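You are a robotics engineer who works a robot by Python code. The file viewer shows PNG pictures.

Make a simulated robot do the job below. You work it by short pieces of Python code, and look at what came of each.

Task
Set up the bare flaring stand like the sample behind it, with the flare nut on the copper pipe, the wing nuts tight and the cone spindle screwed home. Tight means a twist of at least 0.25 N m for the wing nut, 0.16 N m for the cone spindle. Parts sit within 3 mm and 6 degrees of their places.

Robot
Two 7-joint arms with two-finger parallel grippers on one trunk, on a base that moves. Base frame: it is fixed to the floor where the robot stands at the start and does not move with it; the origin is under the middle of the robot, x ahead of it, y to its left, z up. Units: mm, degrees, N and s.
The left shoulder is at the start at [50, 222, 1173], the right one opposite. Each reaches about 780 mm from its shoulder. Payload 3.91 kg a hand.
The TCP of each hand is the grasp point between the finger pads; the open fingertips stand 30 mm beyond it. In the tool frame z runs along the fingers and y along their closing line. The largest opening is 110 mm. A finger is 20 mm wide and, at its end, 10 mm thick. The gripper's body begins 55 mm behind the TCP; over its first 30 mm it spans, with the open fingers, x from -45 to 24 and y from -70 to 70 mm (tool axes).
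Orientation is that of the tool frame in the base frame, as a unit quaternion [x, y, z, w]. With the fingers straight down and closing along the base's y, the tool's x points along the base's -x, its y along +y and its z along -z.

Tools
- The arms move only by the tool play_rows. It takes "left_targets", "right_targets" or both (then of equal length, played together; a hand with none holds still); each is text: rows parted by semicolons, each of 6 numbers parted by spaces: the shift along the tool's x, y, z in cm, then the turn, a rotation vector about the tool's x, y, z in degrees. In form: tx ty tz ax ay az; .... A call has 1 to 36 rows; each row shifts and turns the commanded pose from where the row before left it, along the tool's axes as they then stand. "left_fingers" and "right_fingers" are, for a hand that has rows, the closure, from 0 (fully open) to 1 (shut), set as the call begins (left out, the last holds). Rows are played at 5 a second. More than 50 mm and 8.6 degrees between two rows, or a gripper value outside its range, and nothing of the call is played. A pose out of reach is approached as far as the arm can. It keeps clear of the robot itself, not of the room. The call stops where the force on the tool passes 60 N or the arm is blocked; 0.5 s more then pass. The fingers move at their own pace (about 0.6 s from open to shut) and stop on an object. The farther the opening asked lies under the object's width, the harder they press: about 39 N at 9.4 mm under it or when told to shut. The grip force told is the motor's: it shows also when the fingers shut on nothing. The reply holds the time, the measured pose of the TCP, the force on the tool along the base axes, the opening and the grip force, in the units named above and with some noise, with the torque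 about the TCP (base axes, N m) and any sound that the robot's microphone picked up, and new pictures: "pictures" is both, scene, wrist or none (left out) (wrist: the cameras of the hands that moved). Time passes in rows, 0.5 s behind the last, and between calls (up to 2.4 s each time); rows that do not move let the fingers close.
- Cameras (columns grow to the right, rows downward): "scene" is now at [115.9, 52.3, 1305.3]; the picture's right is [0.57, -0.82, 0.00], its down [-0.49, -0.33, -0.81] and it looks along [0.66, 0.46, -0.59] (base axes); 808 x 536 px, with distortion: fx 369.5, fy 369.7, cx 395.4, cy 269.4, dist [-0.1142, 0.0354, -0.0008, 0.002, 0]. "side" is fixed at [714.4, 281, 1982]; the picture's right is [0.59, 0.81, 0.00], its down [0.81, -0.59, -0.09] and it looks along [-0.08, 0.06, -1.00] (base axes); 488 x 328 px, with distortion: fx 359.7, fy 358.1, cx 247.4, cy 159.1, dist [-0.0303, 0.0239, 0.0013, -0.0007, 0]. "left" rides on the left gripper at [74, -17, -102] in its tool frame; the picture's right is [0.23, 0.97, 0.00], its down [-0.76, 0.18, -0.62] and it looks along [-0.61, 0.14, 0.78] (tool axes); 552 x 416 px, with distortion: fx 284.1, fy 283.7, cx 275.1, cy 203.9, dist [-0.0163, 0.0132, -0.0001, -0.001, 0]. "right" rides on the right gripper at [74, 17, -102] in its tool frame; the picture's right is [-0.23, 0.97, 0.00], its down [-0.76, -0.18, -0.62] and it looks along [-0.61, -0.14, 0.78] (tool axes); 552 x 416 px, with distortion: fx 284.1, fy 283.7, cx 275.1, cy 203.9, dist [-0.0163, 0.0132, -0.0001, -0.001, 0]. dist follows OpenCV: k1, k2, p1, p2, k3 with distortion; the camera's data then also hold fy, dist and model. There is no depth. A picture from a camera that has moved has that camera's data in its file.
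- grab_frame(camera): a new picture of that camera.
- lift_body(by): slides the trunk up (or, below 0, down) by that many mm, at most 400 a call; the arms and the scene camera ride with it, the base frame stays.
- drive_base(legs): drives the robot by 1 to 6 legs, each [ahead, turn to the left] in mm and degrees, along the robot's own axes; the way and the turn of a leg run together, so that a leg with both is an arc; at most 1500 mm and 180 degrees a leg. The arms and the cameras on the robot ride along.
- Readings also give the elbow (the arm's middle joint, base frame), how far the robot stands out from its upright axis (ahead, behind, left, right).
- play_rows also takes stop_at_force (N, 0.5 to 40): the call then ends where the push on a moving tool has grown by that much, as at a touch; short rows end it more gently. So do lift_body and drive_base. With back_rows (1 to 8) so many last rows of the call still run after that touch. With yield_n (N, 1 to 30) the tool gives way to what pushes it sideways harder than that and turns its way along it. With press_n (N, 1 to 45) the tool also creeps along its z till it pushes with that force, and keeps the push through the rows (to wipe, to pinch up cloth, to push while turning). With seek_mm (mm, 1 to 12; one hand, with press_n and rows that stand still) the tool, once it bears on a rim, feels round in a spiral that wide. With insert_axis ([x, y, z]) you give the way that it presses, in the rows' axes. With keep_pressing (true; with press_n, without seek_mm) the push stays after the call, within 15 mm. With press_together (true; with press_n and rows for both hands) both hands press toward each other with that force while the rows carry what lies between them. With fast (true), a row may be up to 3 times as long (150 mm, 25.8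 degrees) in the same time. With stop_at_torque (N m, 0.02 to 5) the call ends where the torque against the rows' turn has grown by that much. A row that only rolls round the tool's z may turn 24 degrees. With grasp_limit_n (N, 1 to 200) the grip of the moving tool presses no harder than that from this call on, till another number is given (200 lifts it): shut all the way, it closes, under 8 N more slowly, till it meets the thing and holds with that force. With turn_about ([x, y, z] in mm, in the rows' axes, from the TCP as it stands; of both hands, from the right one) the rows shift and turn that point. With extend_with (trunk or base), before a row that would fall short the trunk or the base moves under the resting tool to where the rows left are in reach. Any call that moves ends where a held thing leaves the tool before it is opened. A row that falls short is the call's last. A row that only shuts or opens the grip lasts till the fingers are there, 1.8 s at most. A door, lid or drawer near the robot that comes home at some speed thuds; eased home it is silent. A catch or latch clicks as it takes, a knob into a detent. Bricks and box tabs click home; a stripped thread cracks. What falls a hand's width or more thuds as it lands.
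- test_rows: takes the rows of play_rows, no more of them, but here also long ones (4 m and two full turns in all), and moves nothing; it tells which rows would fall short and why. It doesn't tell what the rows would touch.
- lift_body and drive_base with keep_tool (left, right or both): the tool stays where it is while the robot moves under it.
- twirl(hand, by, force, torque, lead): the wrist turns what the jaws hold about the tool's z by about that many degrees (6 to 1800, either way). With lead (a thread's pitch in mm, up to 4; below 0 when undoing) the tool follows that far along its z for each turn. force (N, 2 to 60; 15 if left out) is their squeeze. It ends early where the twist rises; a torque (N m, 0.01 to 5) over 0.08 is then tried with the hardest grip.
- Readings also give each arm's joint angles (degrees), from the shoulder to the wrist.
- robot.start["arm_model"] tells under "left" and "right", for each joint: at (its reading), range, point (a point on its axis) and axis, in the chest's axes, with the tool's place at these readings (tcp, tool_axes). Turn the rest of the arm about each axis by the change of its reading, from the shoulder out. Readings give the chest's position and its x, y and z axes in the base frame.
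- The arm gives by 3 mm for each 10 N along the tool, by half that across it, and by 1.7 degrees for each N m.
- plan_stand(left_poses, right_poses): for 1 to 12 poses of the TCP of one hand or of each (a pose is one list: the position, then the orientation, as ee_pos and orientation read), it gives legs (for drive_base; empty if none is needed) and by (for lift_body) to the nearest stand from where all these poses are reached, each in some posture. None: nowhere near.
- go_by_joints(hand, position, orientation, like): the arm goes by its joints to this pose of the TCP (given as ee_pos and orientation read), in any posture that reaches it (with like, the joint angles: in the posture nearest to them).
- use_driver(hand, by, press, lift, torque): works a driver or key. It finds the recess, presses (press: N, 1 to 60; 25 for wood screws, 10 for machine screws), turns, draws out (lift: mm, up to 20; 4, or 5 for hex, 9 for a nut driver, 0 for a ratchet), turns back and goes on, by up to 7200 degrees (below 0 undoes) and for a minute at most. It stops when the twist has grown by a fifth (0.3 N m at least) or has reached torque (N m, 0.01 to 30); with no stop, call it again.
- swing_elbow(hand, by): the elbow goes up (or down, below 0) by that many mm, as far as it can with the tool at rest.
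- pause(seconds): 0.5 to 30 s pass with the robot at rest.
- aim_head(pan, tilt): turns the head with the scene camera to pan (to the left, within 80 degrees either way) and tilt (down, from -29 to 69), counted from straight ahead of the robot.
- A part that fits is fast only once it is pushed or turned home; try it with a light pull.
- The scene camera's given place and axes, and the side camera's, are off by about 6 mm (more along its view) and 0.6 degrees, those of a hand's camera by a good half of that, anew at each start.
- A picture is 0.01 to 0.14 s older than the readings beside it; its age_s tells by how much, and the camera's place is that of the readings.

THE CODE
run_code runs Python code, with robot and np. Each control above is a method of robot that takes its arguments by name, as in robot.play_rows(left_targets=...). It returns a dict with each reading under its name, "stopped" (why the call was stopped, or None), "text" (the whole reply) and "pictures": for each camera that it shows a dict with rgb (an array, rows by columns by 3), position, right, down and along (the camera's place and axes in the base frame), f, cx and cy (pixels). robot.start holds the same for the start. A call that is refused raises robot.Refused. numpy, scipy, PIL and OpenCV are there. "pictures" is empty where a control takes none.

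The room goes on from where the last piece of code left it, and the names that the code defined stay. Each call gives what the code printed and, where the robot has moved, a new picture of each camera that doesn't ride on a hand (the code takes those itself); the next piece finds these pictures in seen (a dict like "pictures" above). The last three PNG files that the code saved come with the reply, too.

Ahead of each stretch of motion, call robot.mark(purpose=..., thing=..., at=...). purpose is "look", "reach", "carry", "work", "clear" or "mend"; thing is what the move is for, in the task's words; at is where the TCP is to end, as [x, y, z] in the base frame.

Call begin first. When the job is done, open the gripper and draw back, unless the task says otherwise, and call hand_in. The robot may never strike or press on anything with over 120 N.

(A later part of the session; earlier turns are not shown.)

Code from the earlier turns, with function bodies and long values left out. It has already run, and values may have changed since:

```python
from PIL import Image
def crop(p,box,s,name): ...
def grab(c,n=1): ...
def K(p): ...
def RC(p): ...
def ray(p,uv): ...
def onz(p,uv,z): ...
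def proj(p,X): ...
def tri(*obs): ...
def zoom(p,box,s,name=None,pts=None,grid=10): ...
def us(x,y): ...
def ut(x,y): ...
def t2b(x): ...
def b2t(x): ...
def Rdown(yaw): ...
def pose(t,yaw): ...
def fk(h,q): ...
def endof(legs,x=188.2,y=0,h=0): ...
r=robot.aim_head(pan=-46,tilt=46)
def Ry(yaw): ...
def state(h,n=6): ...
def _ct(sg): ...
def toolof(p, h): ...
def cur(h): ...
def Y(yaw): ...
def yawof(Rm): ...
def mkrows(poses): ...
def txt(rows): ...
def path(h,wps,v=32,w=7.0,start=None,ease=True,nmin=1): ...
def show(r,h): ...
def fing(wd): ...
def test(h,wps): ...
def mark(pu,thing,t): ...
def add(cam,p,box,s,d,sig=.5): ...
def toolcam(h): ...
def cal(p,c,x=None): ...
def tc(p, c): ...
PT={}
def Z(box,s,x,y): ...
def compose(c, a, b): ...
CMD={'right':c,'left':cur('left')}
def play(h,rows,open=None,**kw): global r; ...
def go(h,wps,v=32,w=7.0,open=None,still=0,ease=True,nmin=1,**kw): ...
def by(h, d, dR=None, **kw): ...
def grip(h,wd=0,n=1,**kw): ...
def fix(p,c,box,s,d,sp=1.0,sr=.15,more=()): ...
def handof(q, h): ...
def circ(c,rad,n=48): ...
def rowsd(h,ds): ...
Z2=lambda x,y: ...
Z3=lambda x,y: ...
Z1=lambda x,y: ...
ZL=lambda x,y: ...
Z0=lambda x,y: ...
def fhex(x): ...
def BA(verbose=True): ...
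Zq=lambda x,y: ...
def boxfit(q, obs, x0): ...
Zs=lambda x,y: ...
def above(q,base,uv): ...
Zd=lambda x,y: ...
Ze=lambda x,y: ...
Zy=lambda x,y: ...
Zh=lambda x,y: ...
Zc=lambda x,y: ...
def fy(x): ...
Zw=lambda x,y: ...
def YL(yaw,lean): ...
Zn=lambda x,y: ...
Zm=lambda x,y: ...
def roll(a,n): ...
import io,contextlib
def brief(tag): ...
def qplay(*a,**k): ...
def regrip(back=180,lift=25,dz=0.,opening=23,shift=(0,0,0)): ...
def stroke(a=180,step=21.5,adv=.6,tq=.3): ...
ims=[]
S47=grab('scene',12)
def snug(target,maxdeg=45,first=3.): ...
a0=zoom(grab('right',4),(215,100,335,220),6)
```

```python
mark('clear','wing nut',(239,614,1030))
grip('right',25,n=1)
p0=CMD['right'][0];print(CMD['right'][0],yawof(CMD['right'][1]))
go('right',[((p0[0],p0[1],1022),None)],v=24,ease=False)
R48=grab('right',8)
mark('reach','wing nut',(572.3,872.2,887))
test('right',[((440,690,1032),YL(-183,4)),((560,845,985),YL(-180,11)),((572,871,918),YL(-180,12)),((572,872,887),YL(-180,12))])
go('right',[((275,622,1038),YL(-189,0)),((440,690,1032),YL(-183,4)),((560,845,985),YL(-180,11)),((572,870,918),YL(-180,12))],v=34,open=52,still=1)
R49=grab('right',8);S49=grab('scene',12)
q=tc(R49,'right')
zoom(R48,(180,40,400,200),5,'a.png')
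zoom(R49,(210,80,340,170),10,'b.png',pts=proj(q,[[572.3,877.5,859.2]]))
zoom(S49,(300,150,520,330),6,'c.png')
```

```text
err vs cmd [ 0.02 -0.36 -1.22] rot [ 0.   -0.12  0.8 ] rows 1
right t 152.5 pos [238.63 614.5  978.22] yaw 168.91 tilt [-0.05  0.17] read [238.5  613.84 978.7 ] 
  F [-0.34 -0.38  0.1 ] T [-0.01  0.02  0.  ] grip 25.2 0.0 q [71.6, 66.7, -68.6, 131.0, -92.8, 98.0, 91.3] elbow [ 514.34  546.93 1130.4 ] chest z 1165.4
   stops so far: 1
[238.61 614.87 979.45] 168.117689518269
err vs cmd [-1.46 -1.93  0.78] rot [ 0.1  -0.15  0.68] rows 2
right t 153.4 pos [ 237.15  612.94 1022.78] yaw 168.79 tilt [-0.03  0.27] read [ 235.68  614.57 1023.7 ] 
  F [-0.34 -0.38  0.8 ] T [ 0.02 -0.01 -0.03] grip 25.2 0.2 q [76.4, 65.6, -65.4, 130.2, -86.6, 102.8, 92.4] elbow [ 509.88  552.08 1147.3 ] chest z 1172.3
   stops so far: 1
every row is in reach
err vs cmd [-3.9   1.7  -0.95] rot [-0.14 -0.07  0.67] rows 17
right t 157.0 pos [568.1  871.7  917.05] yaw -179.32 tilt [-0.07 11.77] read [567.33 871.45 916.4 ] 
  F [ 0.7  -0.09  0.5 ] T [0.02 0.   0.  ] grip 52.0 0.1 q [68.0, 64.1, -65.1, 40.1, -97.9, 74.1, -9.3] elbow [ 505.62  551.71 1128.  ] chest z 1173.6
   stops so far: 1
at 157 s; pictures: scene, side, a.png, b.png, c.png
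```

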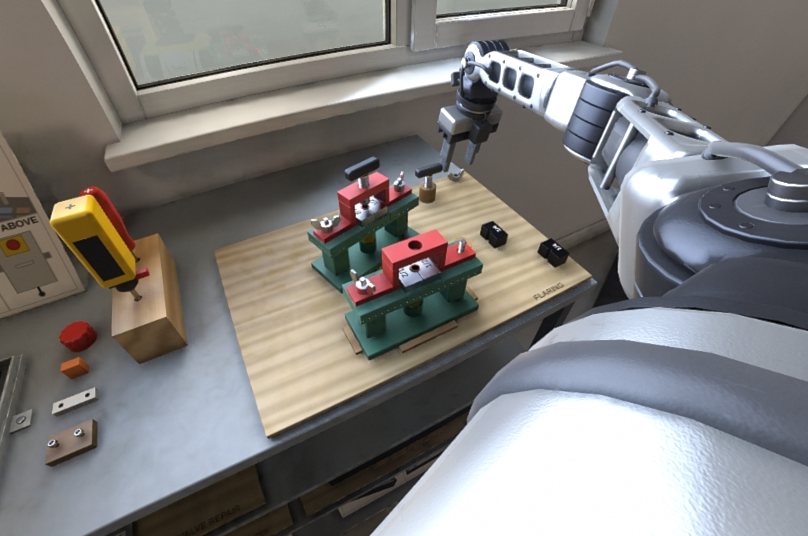

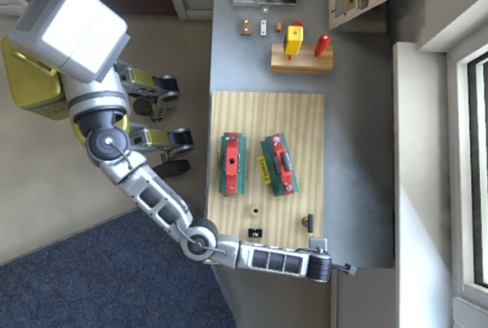

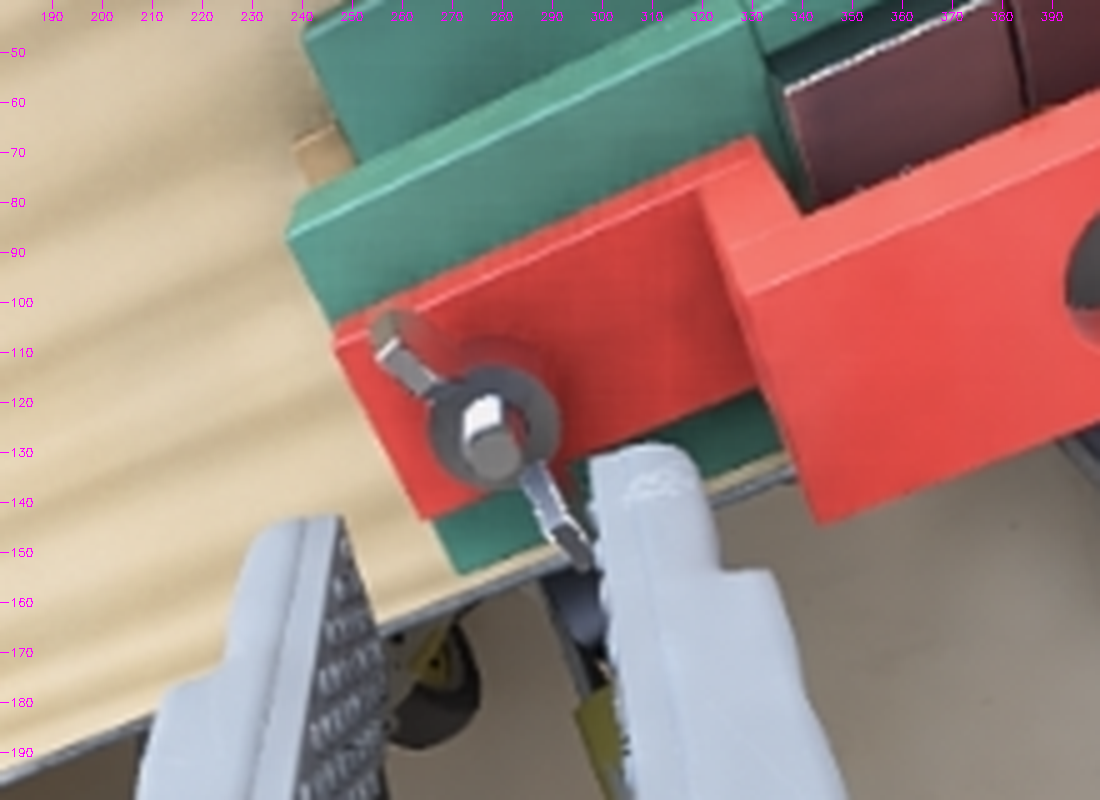

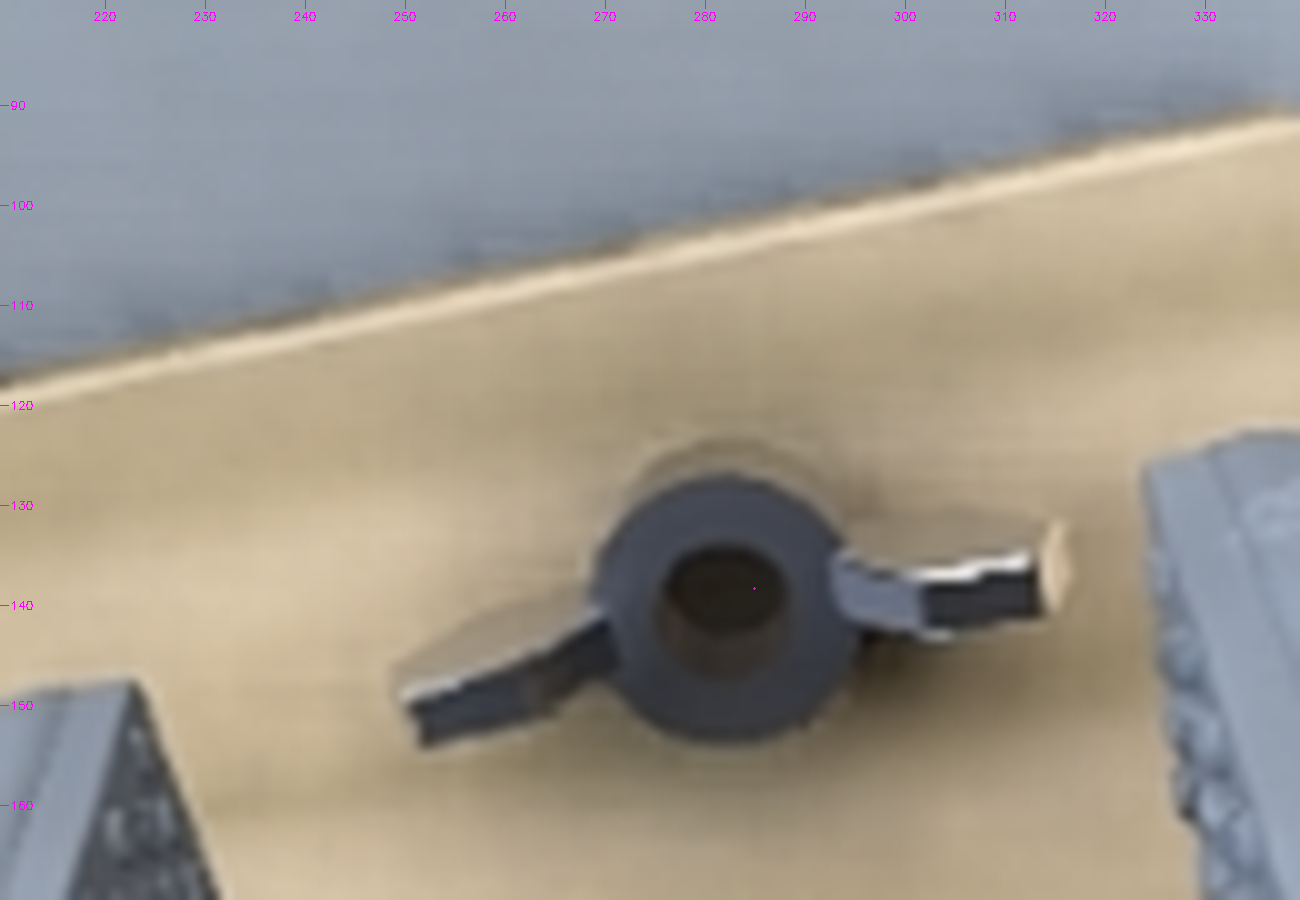

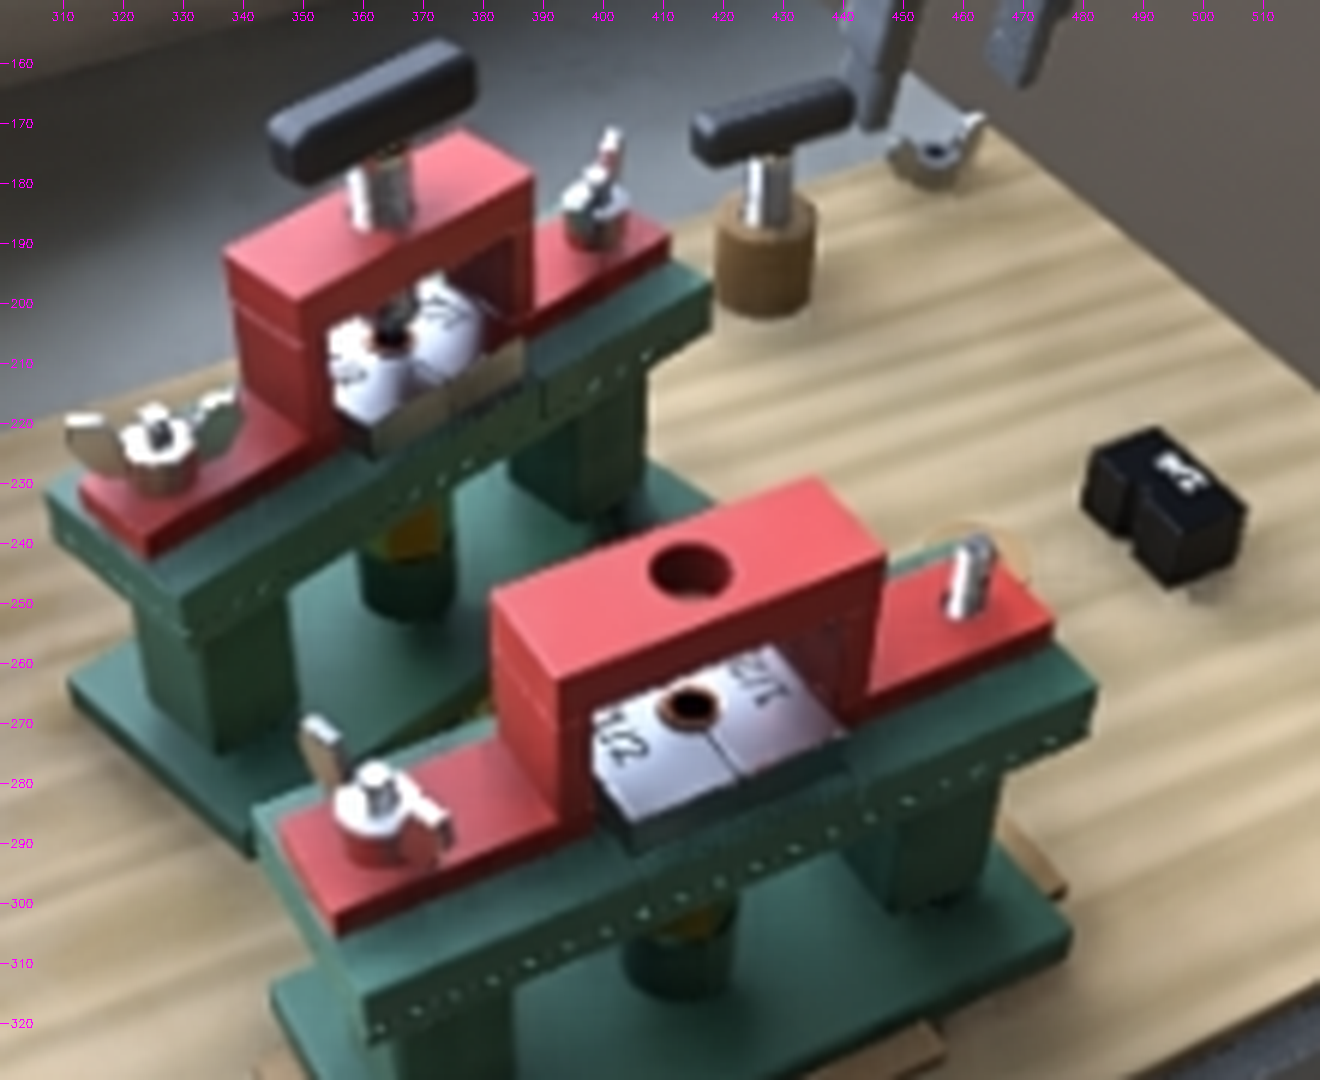

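```python
hp,hR=handof(q,'right')
c=onz(q,Zm(724,611),859.2)
A=np.array([onz(q,Zm(*a),868.5) for a in [(402,698),(420,748),(1033,556),(1044,617)]]);ax=A[2]+A[3]-A[0]-A[1];yw=np.degrees(np.arctan2(ax[1],ax[0]));print(c,A.mean(0),yw,np.linalg.norm(ax)/2)
tgt=c+[0,0,2.8]-hR[:,2]*25.3;d=tgt-hp;dy=(yw-180-yawof(hR)+180)%360-180;print(d,dy)
by('right',d,dR=(0,0,dy),v=11,still=1)
R50=grab('right',6)
q=tc(R50,'right');hp,hR=handof(q,'right')
zoom(R50,(200,100,350,200),8,'b.png',pts=proj(q,[hp+hR[:,2]*25.3-[0,0,2.8]]));
```

```text
[570.2  876.51 859.2 ] [570.12 876.27 868.5 ] 1.228768679069929 38.040563688427454
[  2.13  -0.39 -30.29] 0.5466579419141624
err vs cmd [-3.11  2.57 -0.56] rot [ 0.01 -0.26  0.55] rows 6
right t 158.4 pos [571.02 872.18 887.16] yaw -178.85 tilt [ 0.02 11.92] read [569.74 870.28 887.4 ] 
  F [-0.08 -0.06  0.6 ] T [0.01 0.01 0.03] grip 52.0 0.0 q [64.7, 62.0, -64.9, 36.2, -96.5, 70.4, -11.9] elbow [ 499.15  554.56 1115.6 ] chest z 1173.6
   stops so far: 1
at 158 s; pictures: scene, side, b.png
```

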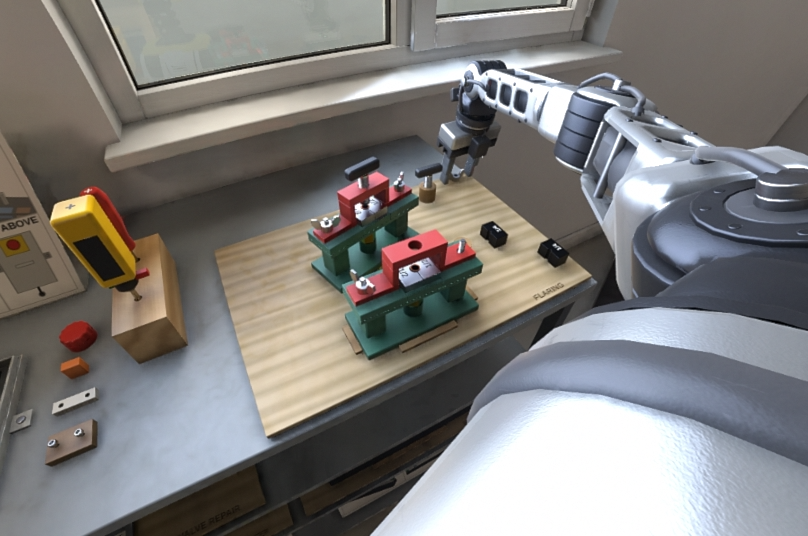

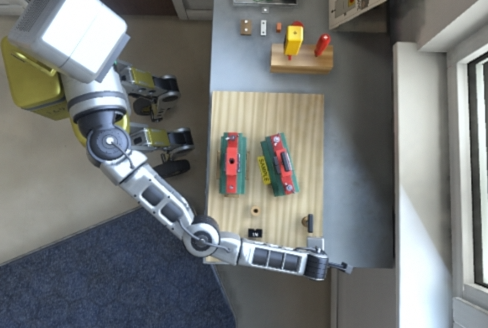

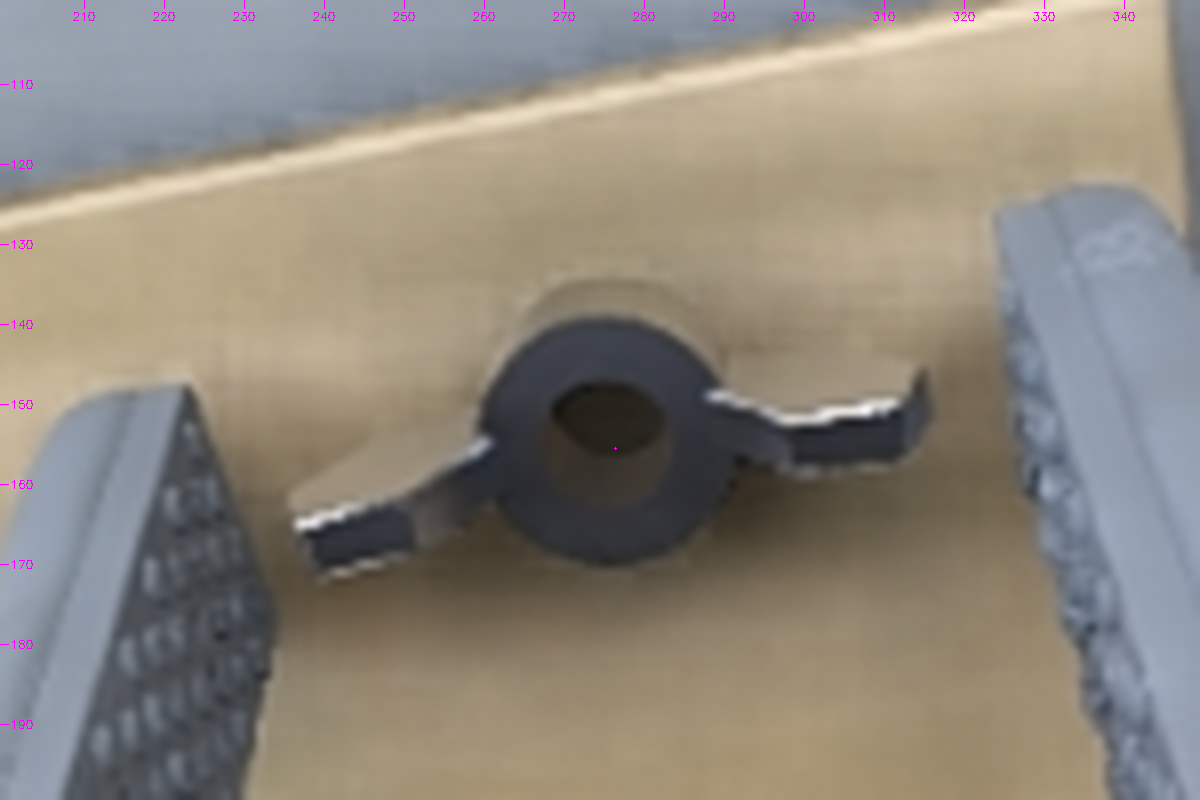

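```python
grip('right',0,n=2,grasp_limit_n=30)
R51=grab('right',6)
if 38<r['right_grip_width']<44:
    mark('carry','wing nut',(387.1,617.1,987))
    p0=CMD['right'][0]
    go('right',[((p0[0]-2,p0[1]-8,935),YL(-176,12)),((520,770,1010),YL(-125,12)),((420,650,1025),YL(-66,12)),((387.6,617.3,1008.5),YL(-45.5,12))],v=32,w=8.2,still=2)
R52=grab('right',8);S52=grab('scene',16)
q=tc(R52,'right')
zoom(R52,(100,0,460,250),4,'a.png',pts=proj(q,[PT[k] for k in ['SL','SR','TFR','TNR','TFL','TNL','BNL','BFL','BNR','dNR','PNR']]))
Image.fromarray(np.vstack([zoom(R51,(210,115,340,185),9),zoom(R52,(210,105,340,185),9)])).save('b.png')
zoom(S52,(400,195,500,285),12,'c.png')
```

```text
err vs cmd [-2.96  2.54 -0.75] rot [ 0.   -0.27  0.52] rows 2
right t 159.4 pos [571.17 872.15 886.96] yaw -178.87 tilt [ 0.04 11.91] read [570.01 870.1  887.2 ] 
  F [ 0.26 -0.18  1.2 ] T [ 0.02 -0.01  0.01] grip 40.4 26.7 q [64.7, 62.1, -64.9, 36.2, -96.5, 70.4, -11.9] elbow [ 502.33  552.72 1118.6 ] chest z 1173.6
   stops so far: 1
err vs cmd [ 3.87 -0.65 -0.2 ] rot [0.02 0.17 0.57] rows 21
right t 163.9 pos [ 391.47  616.65 1008.3 ] yaw -44.90 tilt [-8.58 -8.42] read [ 389.13  615.98 1007.9 ] 
  F [-0.56  0.07  0.3 ] T [-0.03  0.02  0.02] grip 40.4 27.1 q [66.8, 98.3, -64.7, 120.5, -73.9, 91.1, -94.6] elbow [ 589.12  410.2  1189.5 ] chest z 1173.2
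   stops so far: 1
at 164 s; pictures: scene, side, a.png, b.png, c.png
```

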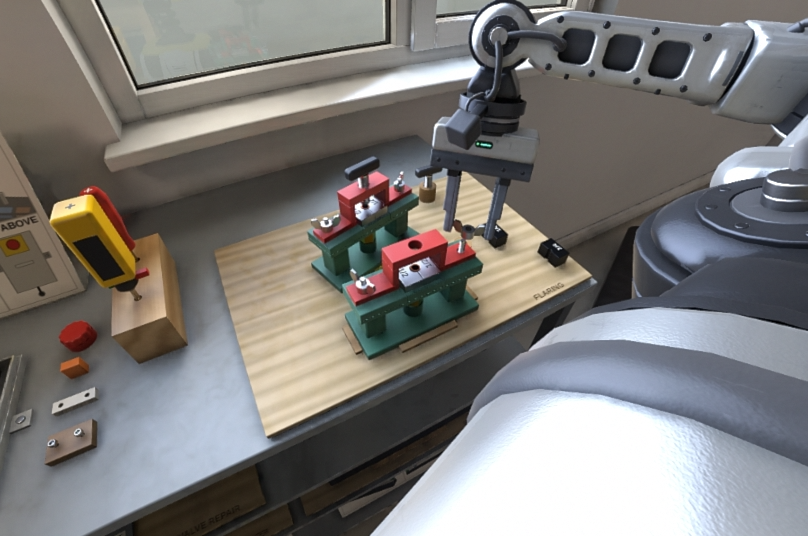

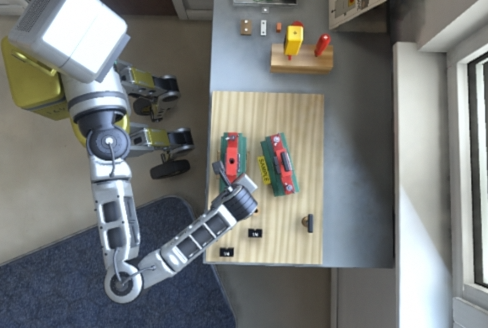

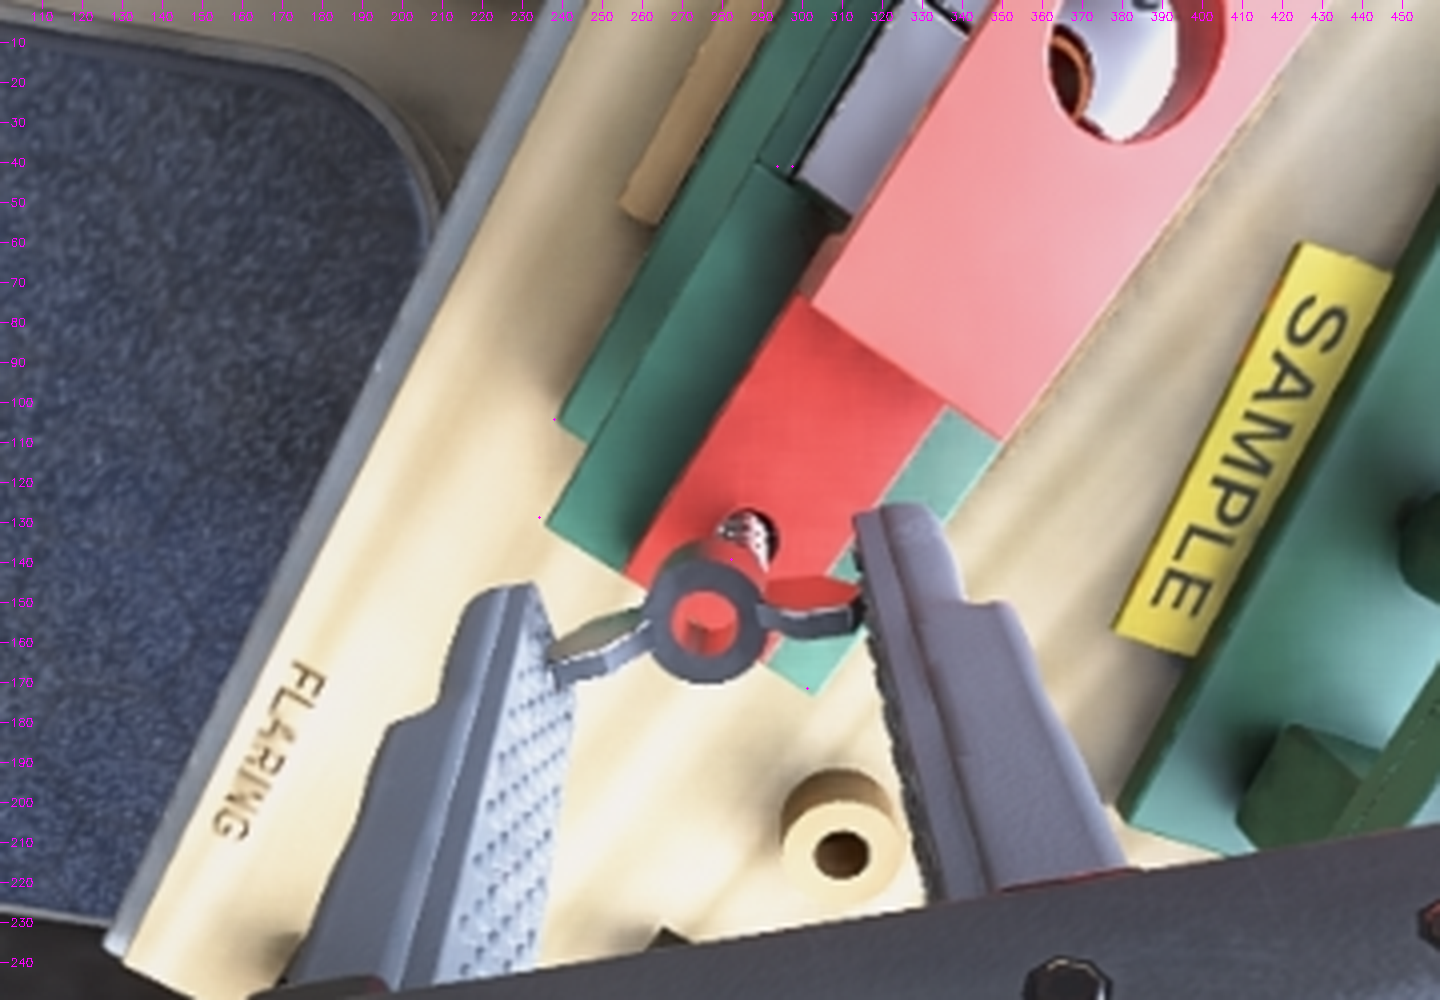

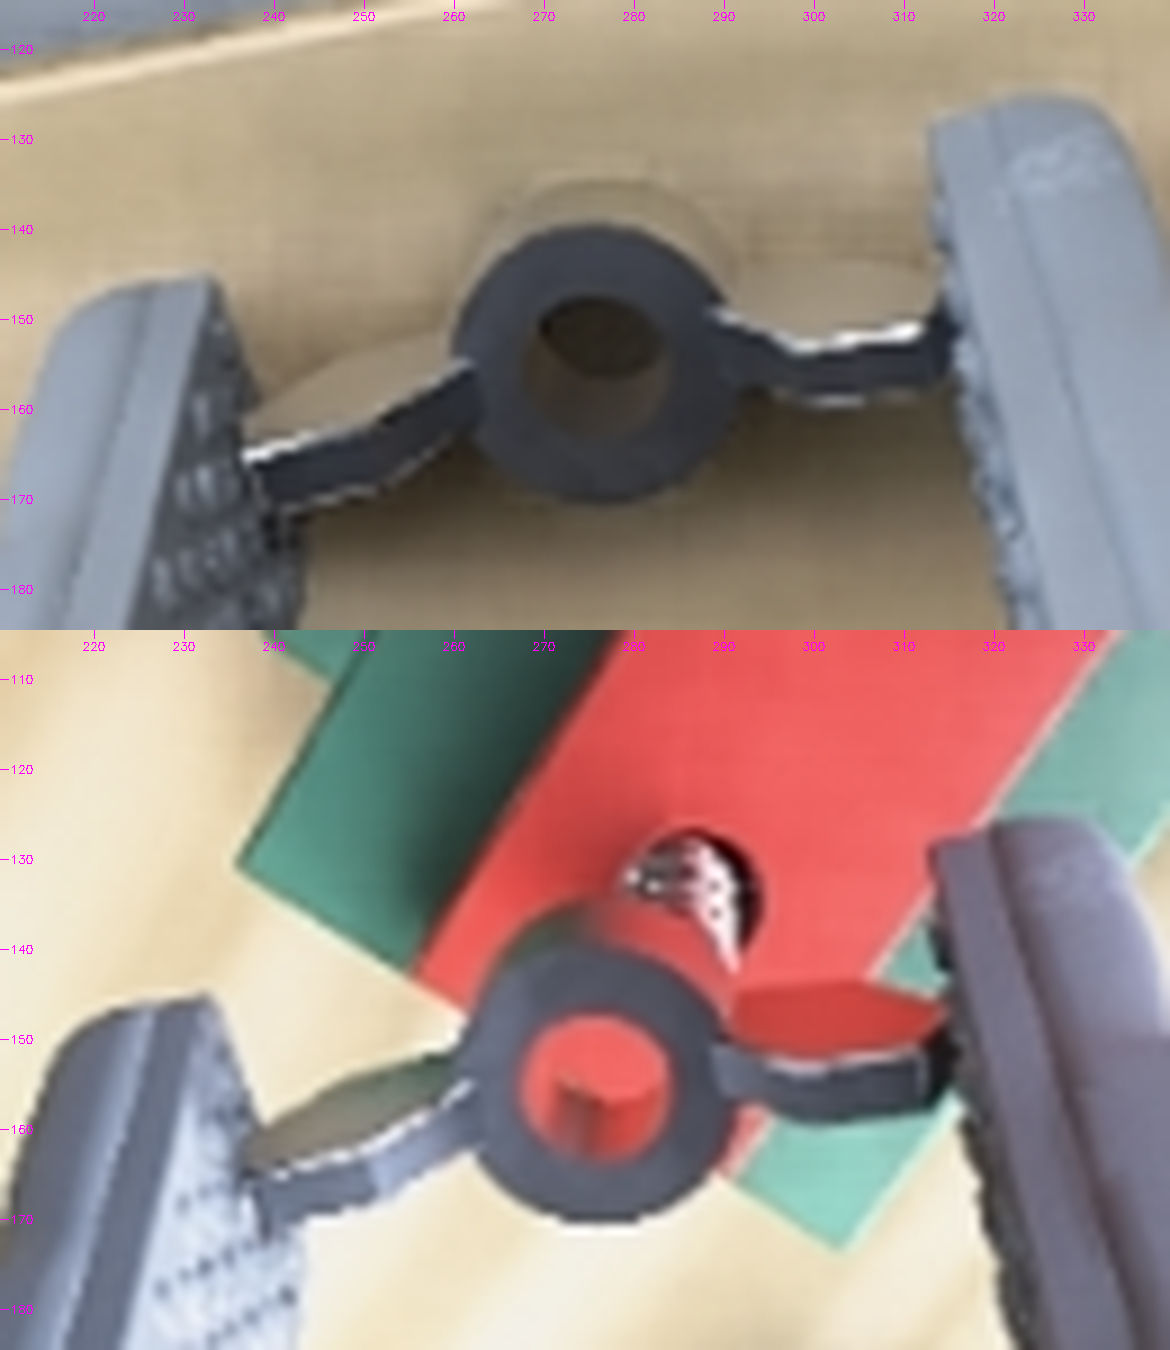

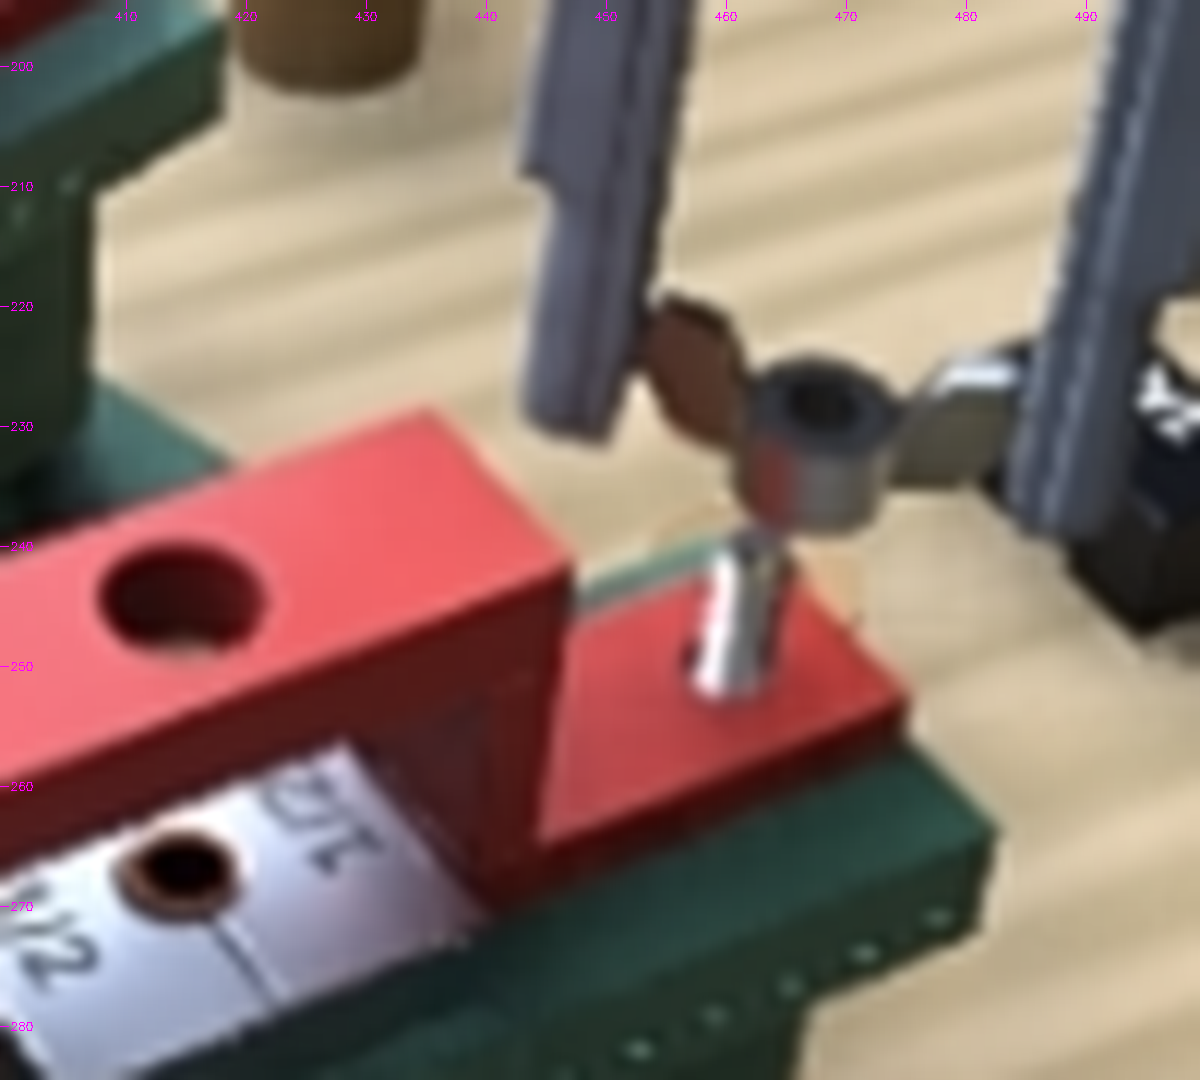

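```python
q=fix(R52,'right',(100,0),4,dict(TNR=(544,524),TFR=(813,697),BNR=(557,425),dNR=(796,178),hold=(841,855),lab1=(1113,634)))
hp,hR=handof(q,'right');print(hp,yawof(hR),np.degrees(hR[:2,2]))
qs=fix(S52,'scene',(400,195),12,dict(TNR=(1001,827),SR=(752,553),dFR=(346,739)),more=[((311.5,613.6,946.9),Z((400,195),12,181,876))])
uvn=Z((210,105),9,596,1089-630)
X,e=tri((q,uvn),(qs,Z((400,195),12,823,404)));print(X,e,onz(q,uvn,hp[2]-27.7),PT['SR'])
X=(X+onz(q,uvn,hp[2]-27.7))/2
d=PT['SR']+[0,0,14.2]-X;print(d)
play('right',rowsd('right',[d*[.6,.6,.4],d*[.32,.32,.6],(0,0,0)]))
R53=grab('right',8);S53=grab('scene',16)
q=tc(R53,'right')
zoom(R53,(200,20,420,230),6,'a.png',pts=proj(q,[PT[k] for k in ['SL','SR','TFR','TNR','TFL','TNL','BNL','BFL','BNR','dNR','PNR']]))
Image.fromarray(np.hstack([zoom(R53,(245,115,305,185),12),zoom(S53,(440,215,485,257),20)])).save('b.png')
```

```text
fix right [-0.14 -1.35  0.04  0.01 -0.18  0.05] rms 0.34
[ 390.76  615.53 1007.67] -45.05272769701597 [-8.53 -8.52]
fix scene [-0.72 -0.75 -2.    0.24 -0.18  0.3 ] rms 2.27
[385.28 610.94 985.58] [0.3869528312737188, 0.3869528312736058] [387.22 611.45 979.97] [383.07 613.09 961.86]
[-3.18  1.9  -6.72]
err vs cmd [ 2.17 -0.7   0.32] rot [-0.11  0.23  0.56] rows 3
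right t 164.7 pos [ 386.85  618.34 1002.11] yaw -44.92 tilt [-8.63 -8.54] read [ 387.56  618.68 1002.9 ] 
  F [-0.21  1.1  -0.5 ] T [-0.02 -0.    0.01] grip 40.4 27.3 q [66.1, 97.4, -65.2, 120.2, -74.7, 90.2, -94.1] elbow [ 589.48  416.15 1187.7 ] chest z 1173.2
   stops so far: 1
at 165 s; pictures: scene, side, a.png, b.png
```

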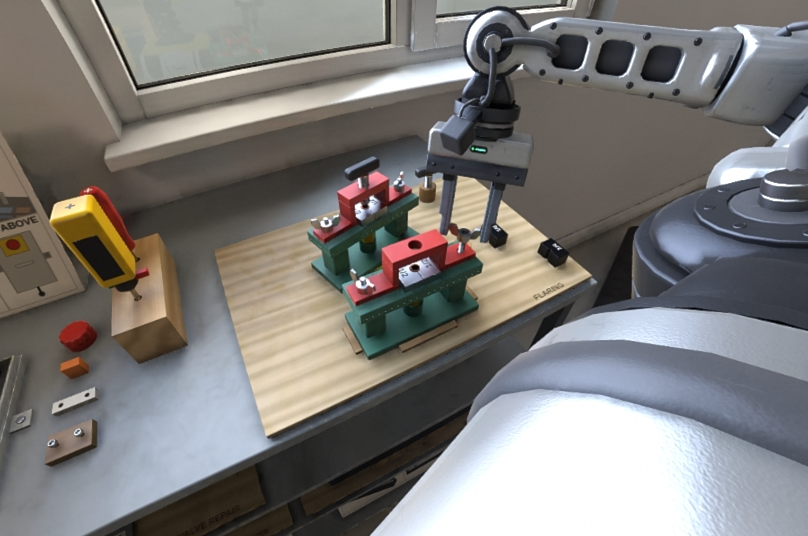

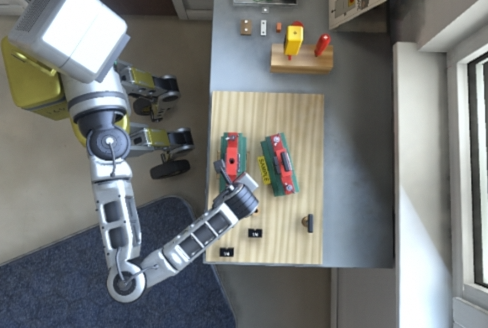

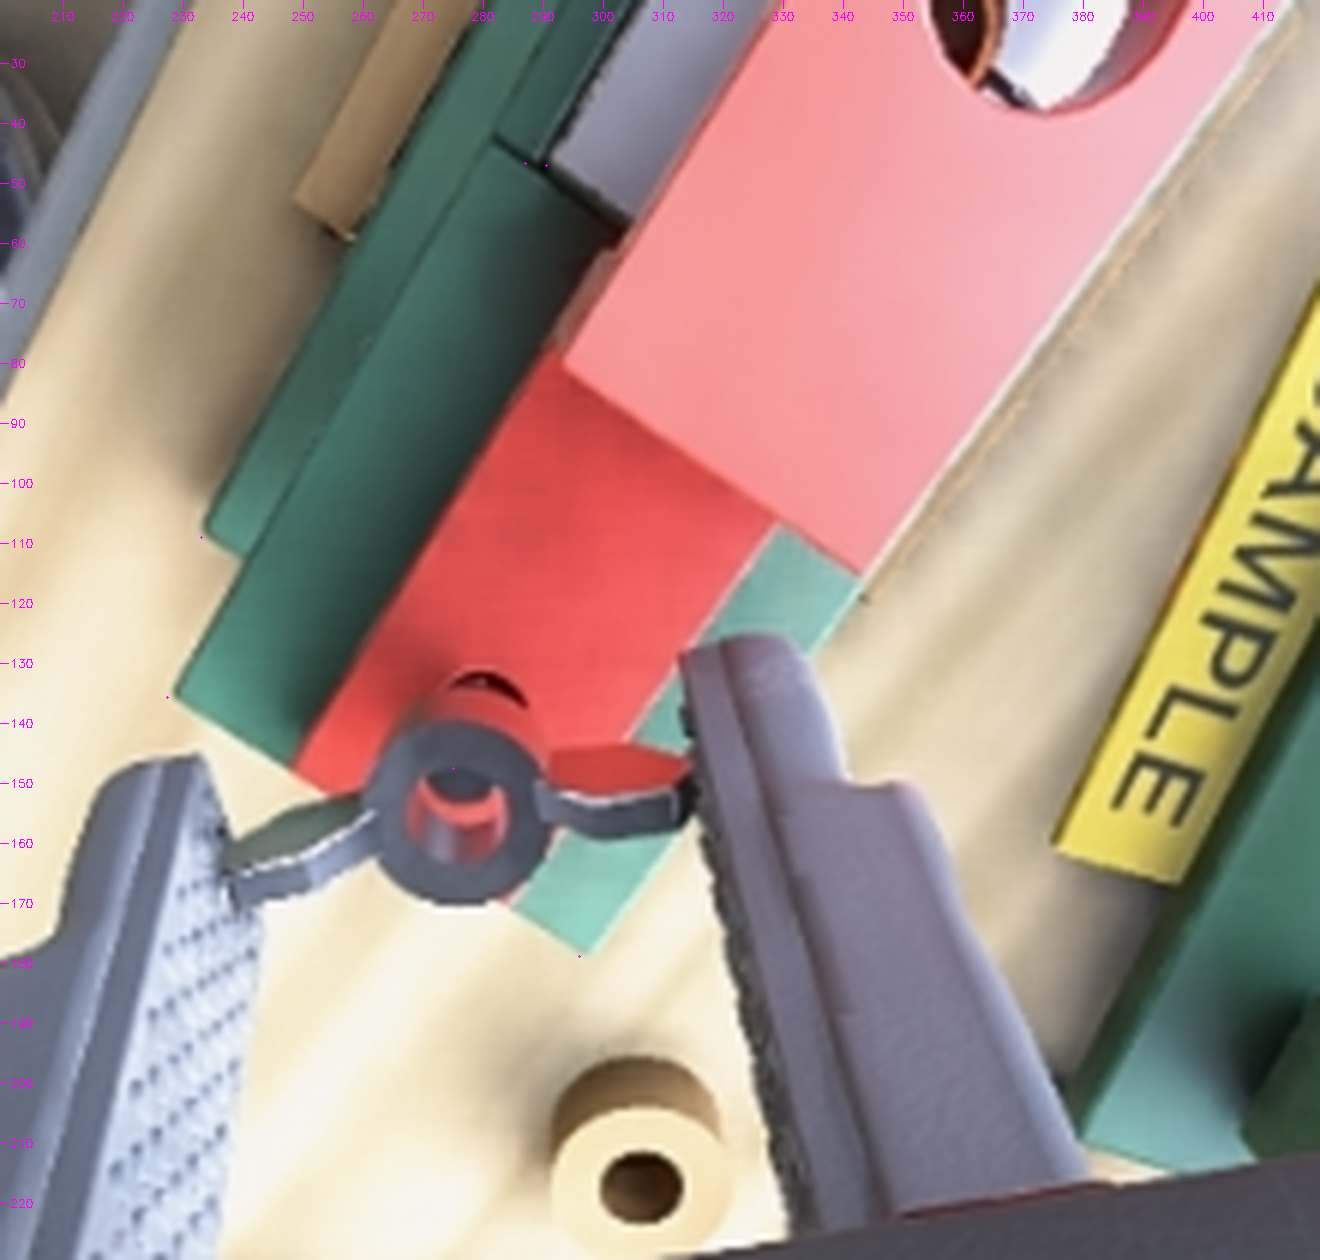

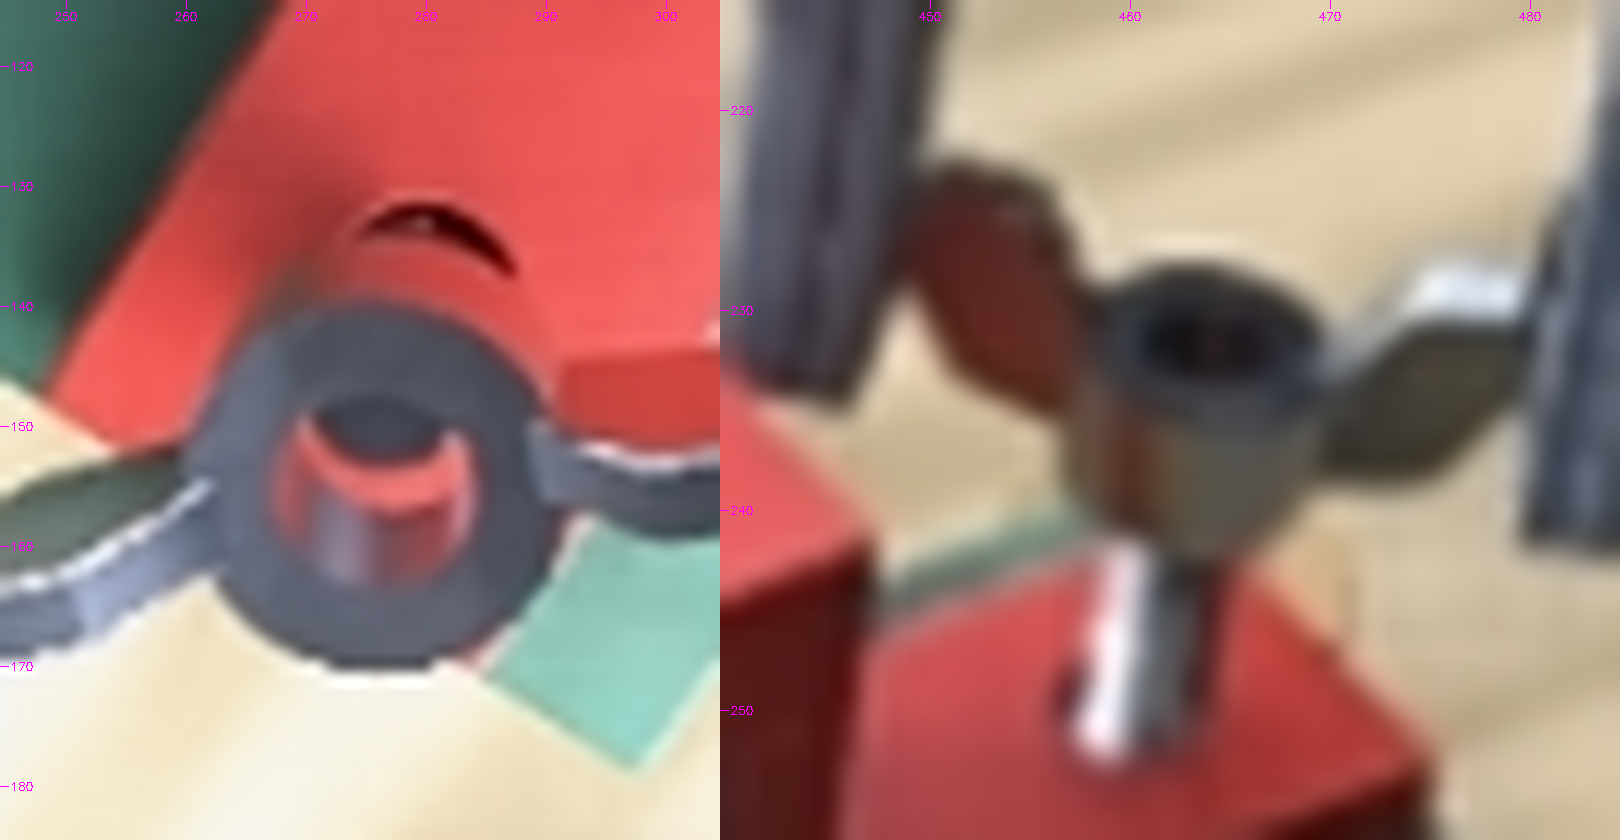

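```python
q=fix(R53,'right',(200,20),6,dict(TNR=(171,695),TFR=(588,957),BNR=(201,530),dNR=(550,156),hold=(641,1188),lab1=(1052,851)))
hp,hR=handof(q,'right');print(hp,yawof(hR),np.degrees(hR[:2,2]))
qs=fix(S52,'scene',(400,195),12,dict(TNR=(1001,827),SR=(752,553)),more=[((311.5,613.6,946.9),Z((400,195),12,181,876))])
Zk=lambda x,y:Z((245,115),12,x,y)
print(tri((q,Zk(375,490)),(qs,Z((440,215),20,1205-720,342))))
for z in [974,975,976]: print(onz(q,Zk(375,490),z),onz(q,Zk(380,426),z-11.5))
print('stud',onz(q,Zk(378,397),961.9))
pts=np.vstack([circ(onz(q,Zk(378,397),961.9),3.3,24),circ(onz(q,Zk(380,426),963.5),4.3)])
zoom(R53,(260,138,292,170),28,'a.png',pts=proj(q,pts));
```

```text
fix right [-0.35 -0.43  1.49 -0.13 -0.08  0.12] rms 0.28
[ 387.63  618.15 1000.72] -45.06890776999961 [-8.53 -8.46]
fix scene [ 0.05 -0.45  0.16  0.07 -0.01  0.09] rms 0.28
(array([383.01, 613.51, 976.79]), [0.11835572608758518, 0.11835572608744753])
[383.71 613.94 974.  ] [384.28 613.97 962.5 ]
[383.43 613.81 975.  ] [384.01 613.85 963.5 ]
[383.14 613.68 976.  ] [383.74 613.73 964.5 ]
stud [383.32 613.22 961.9 ]
at 165 s; pictures: a.png
```

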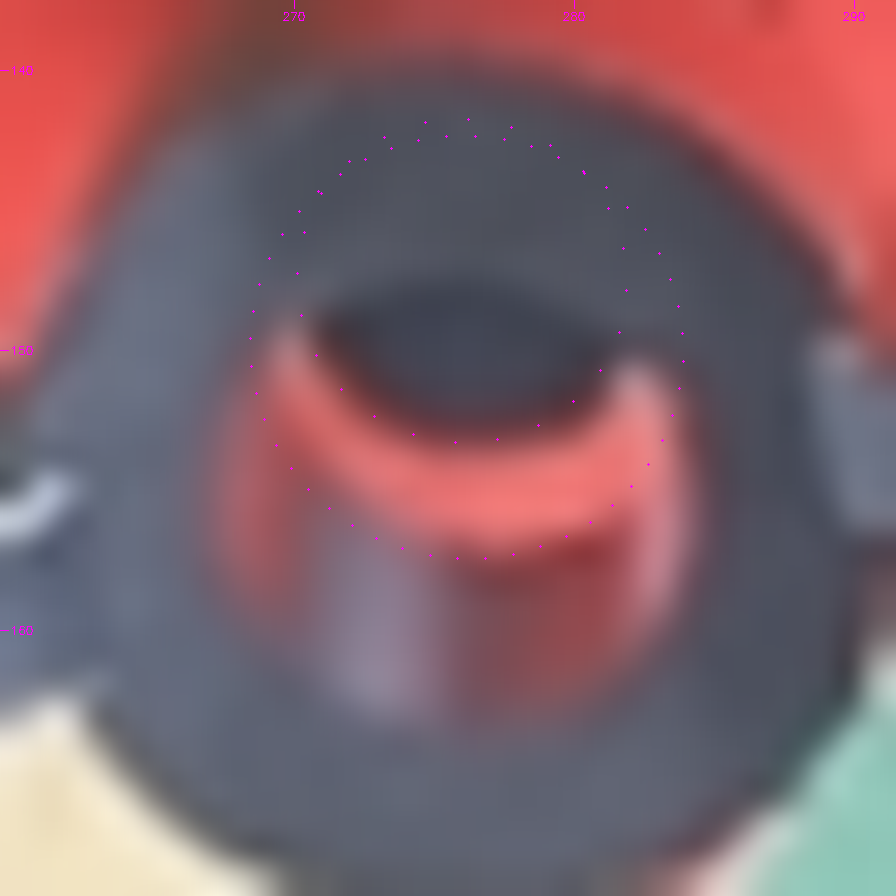

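```python
play('right',rowsd('right',[(-0.2,-0.3,-1.3)]+[(0,0,-1.5)]*3+[(0,0,-2.5)]*3+[(0,0,-1.5)]*6),stop_at_force=3)
R54=grab('right',8);S54=grab('scene',16)
Image.fromarray(np.hstack([zoom(R54,(225,100,345,205),8),zoom(S54,(435,215,495,271),15)])).save('b.png')
```

```text
err vs cmd [ 0.22  0.77 20.57] rot [-0.02  0.21  0.48] rows 13
right t 165.9 pos [ 384.69  619.52 1000.05] yaw -44.99 tilt [-8.63 -8.44] read [385.17 619.49 999.5 ] 
  F [-0.02 -0.14  0.8 ] T [-0.05 -0.01  0.01] grip 40.4 27.5 q [66.0, 97.1, -65.3, 120.2, -74.9, 90.0, -93.9] elbow [ 589.15  413.62 1189.3 ] chest z 1173.2
   stops so far: 1 | stopped in row 3 (right hand): the force on the tool changed by as much as was asked; the commanded pose now lies on the row's line, as far along as the tool got
at 166 s; pictures: scene, side, b.png
```

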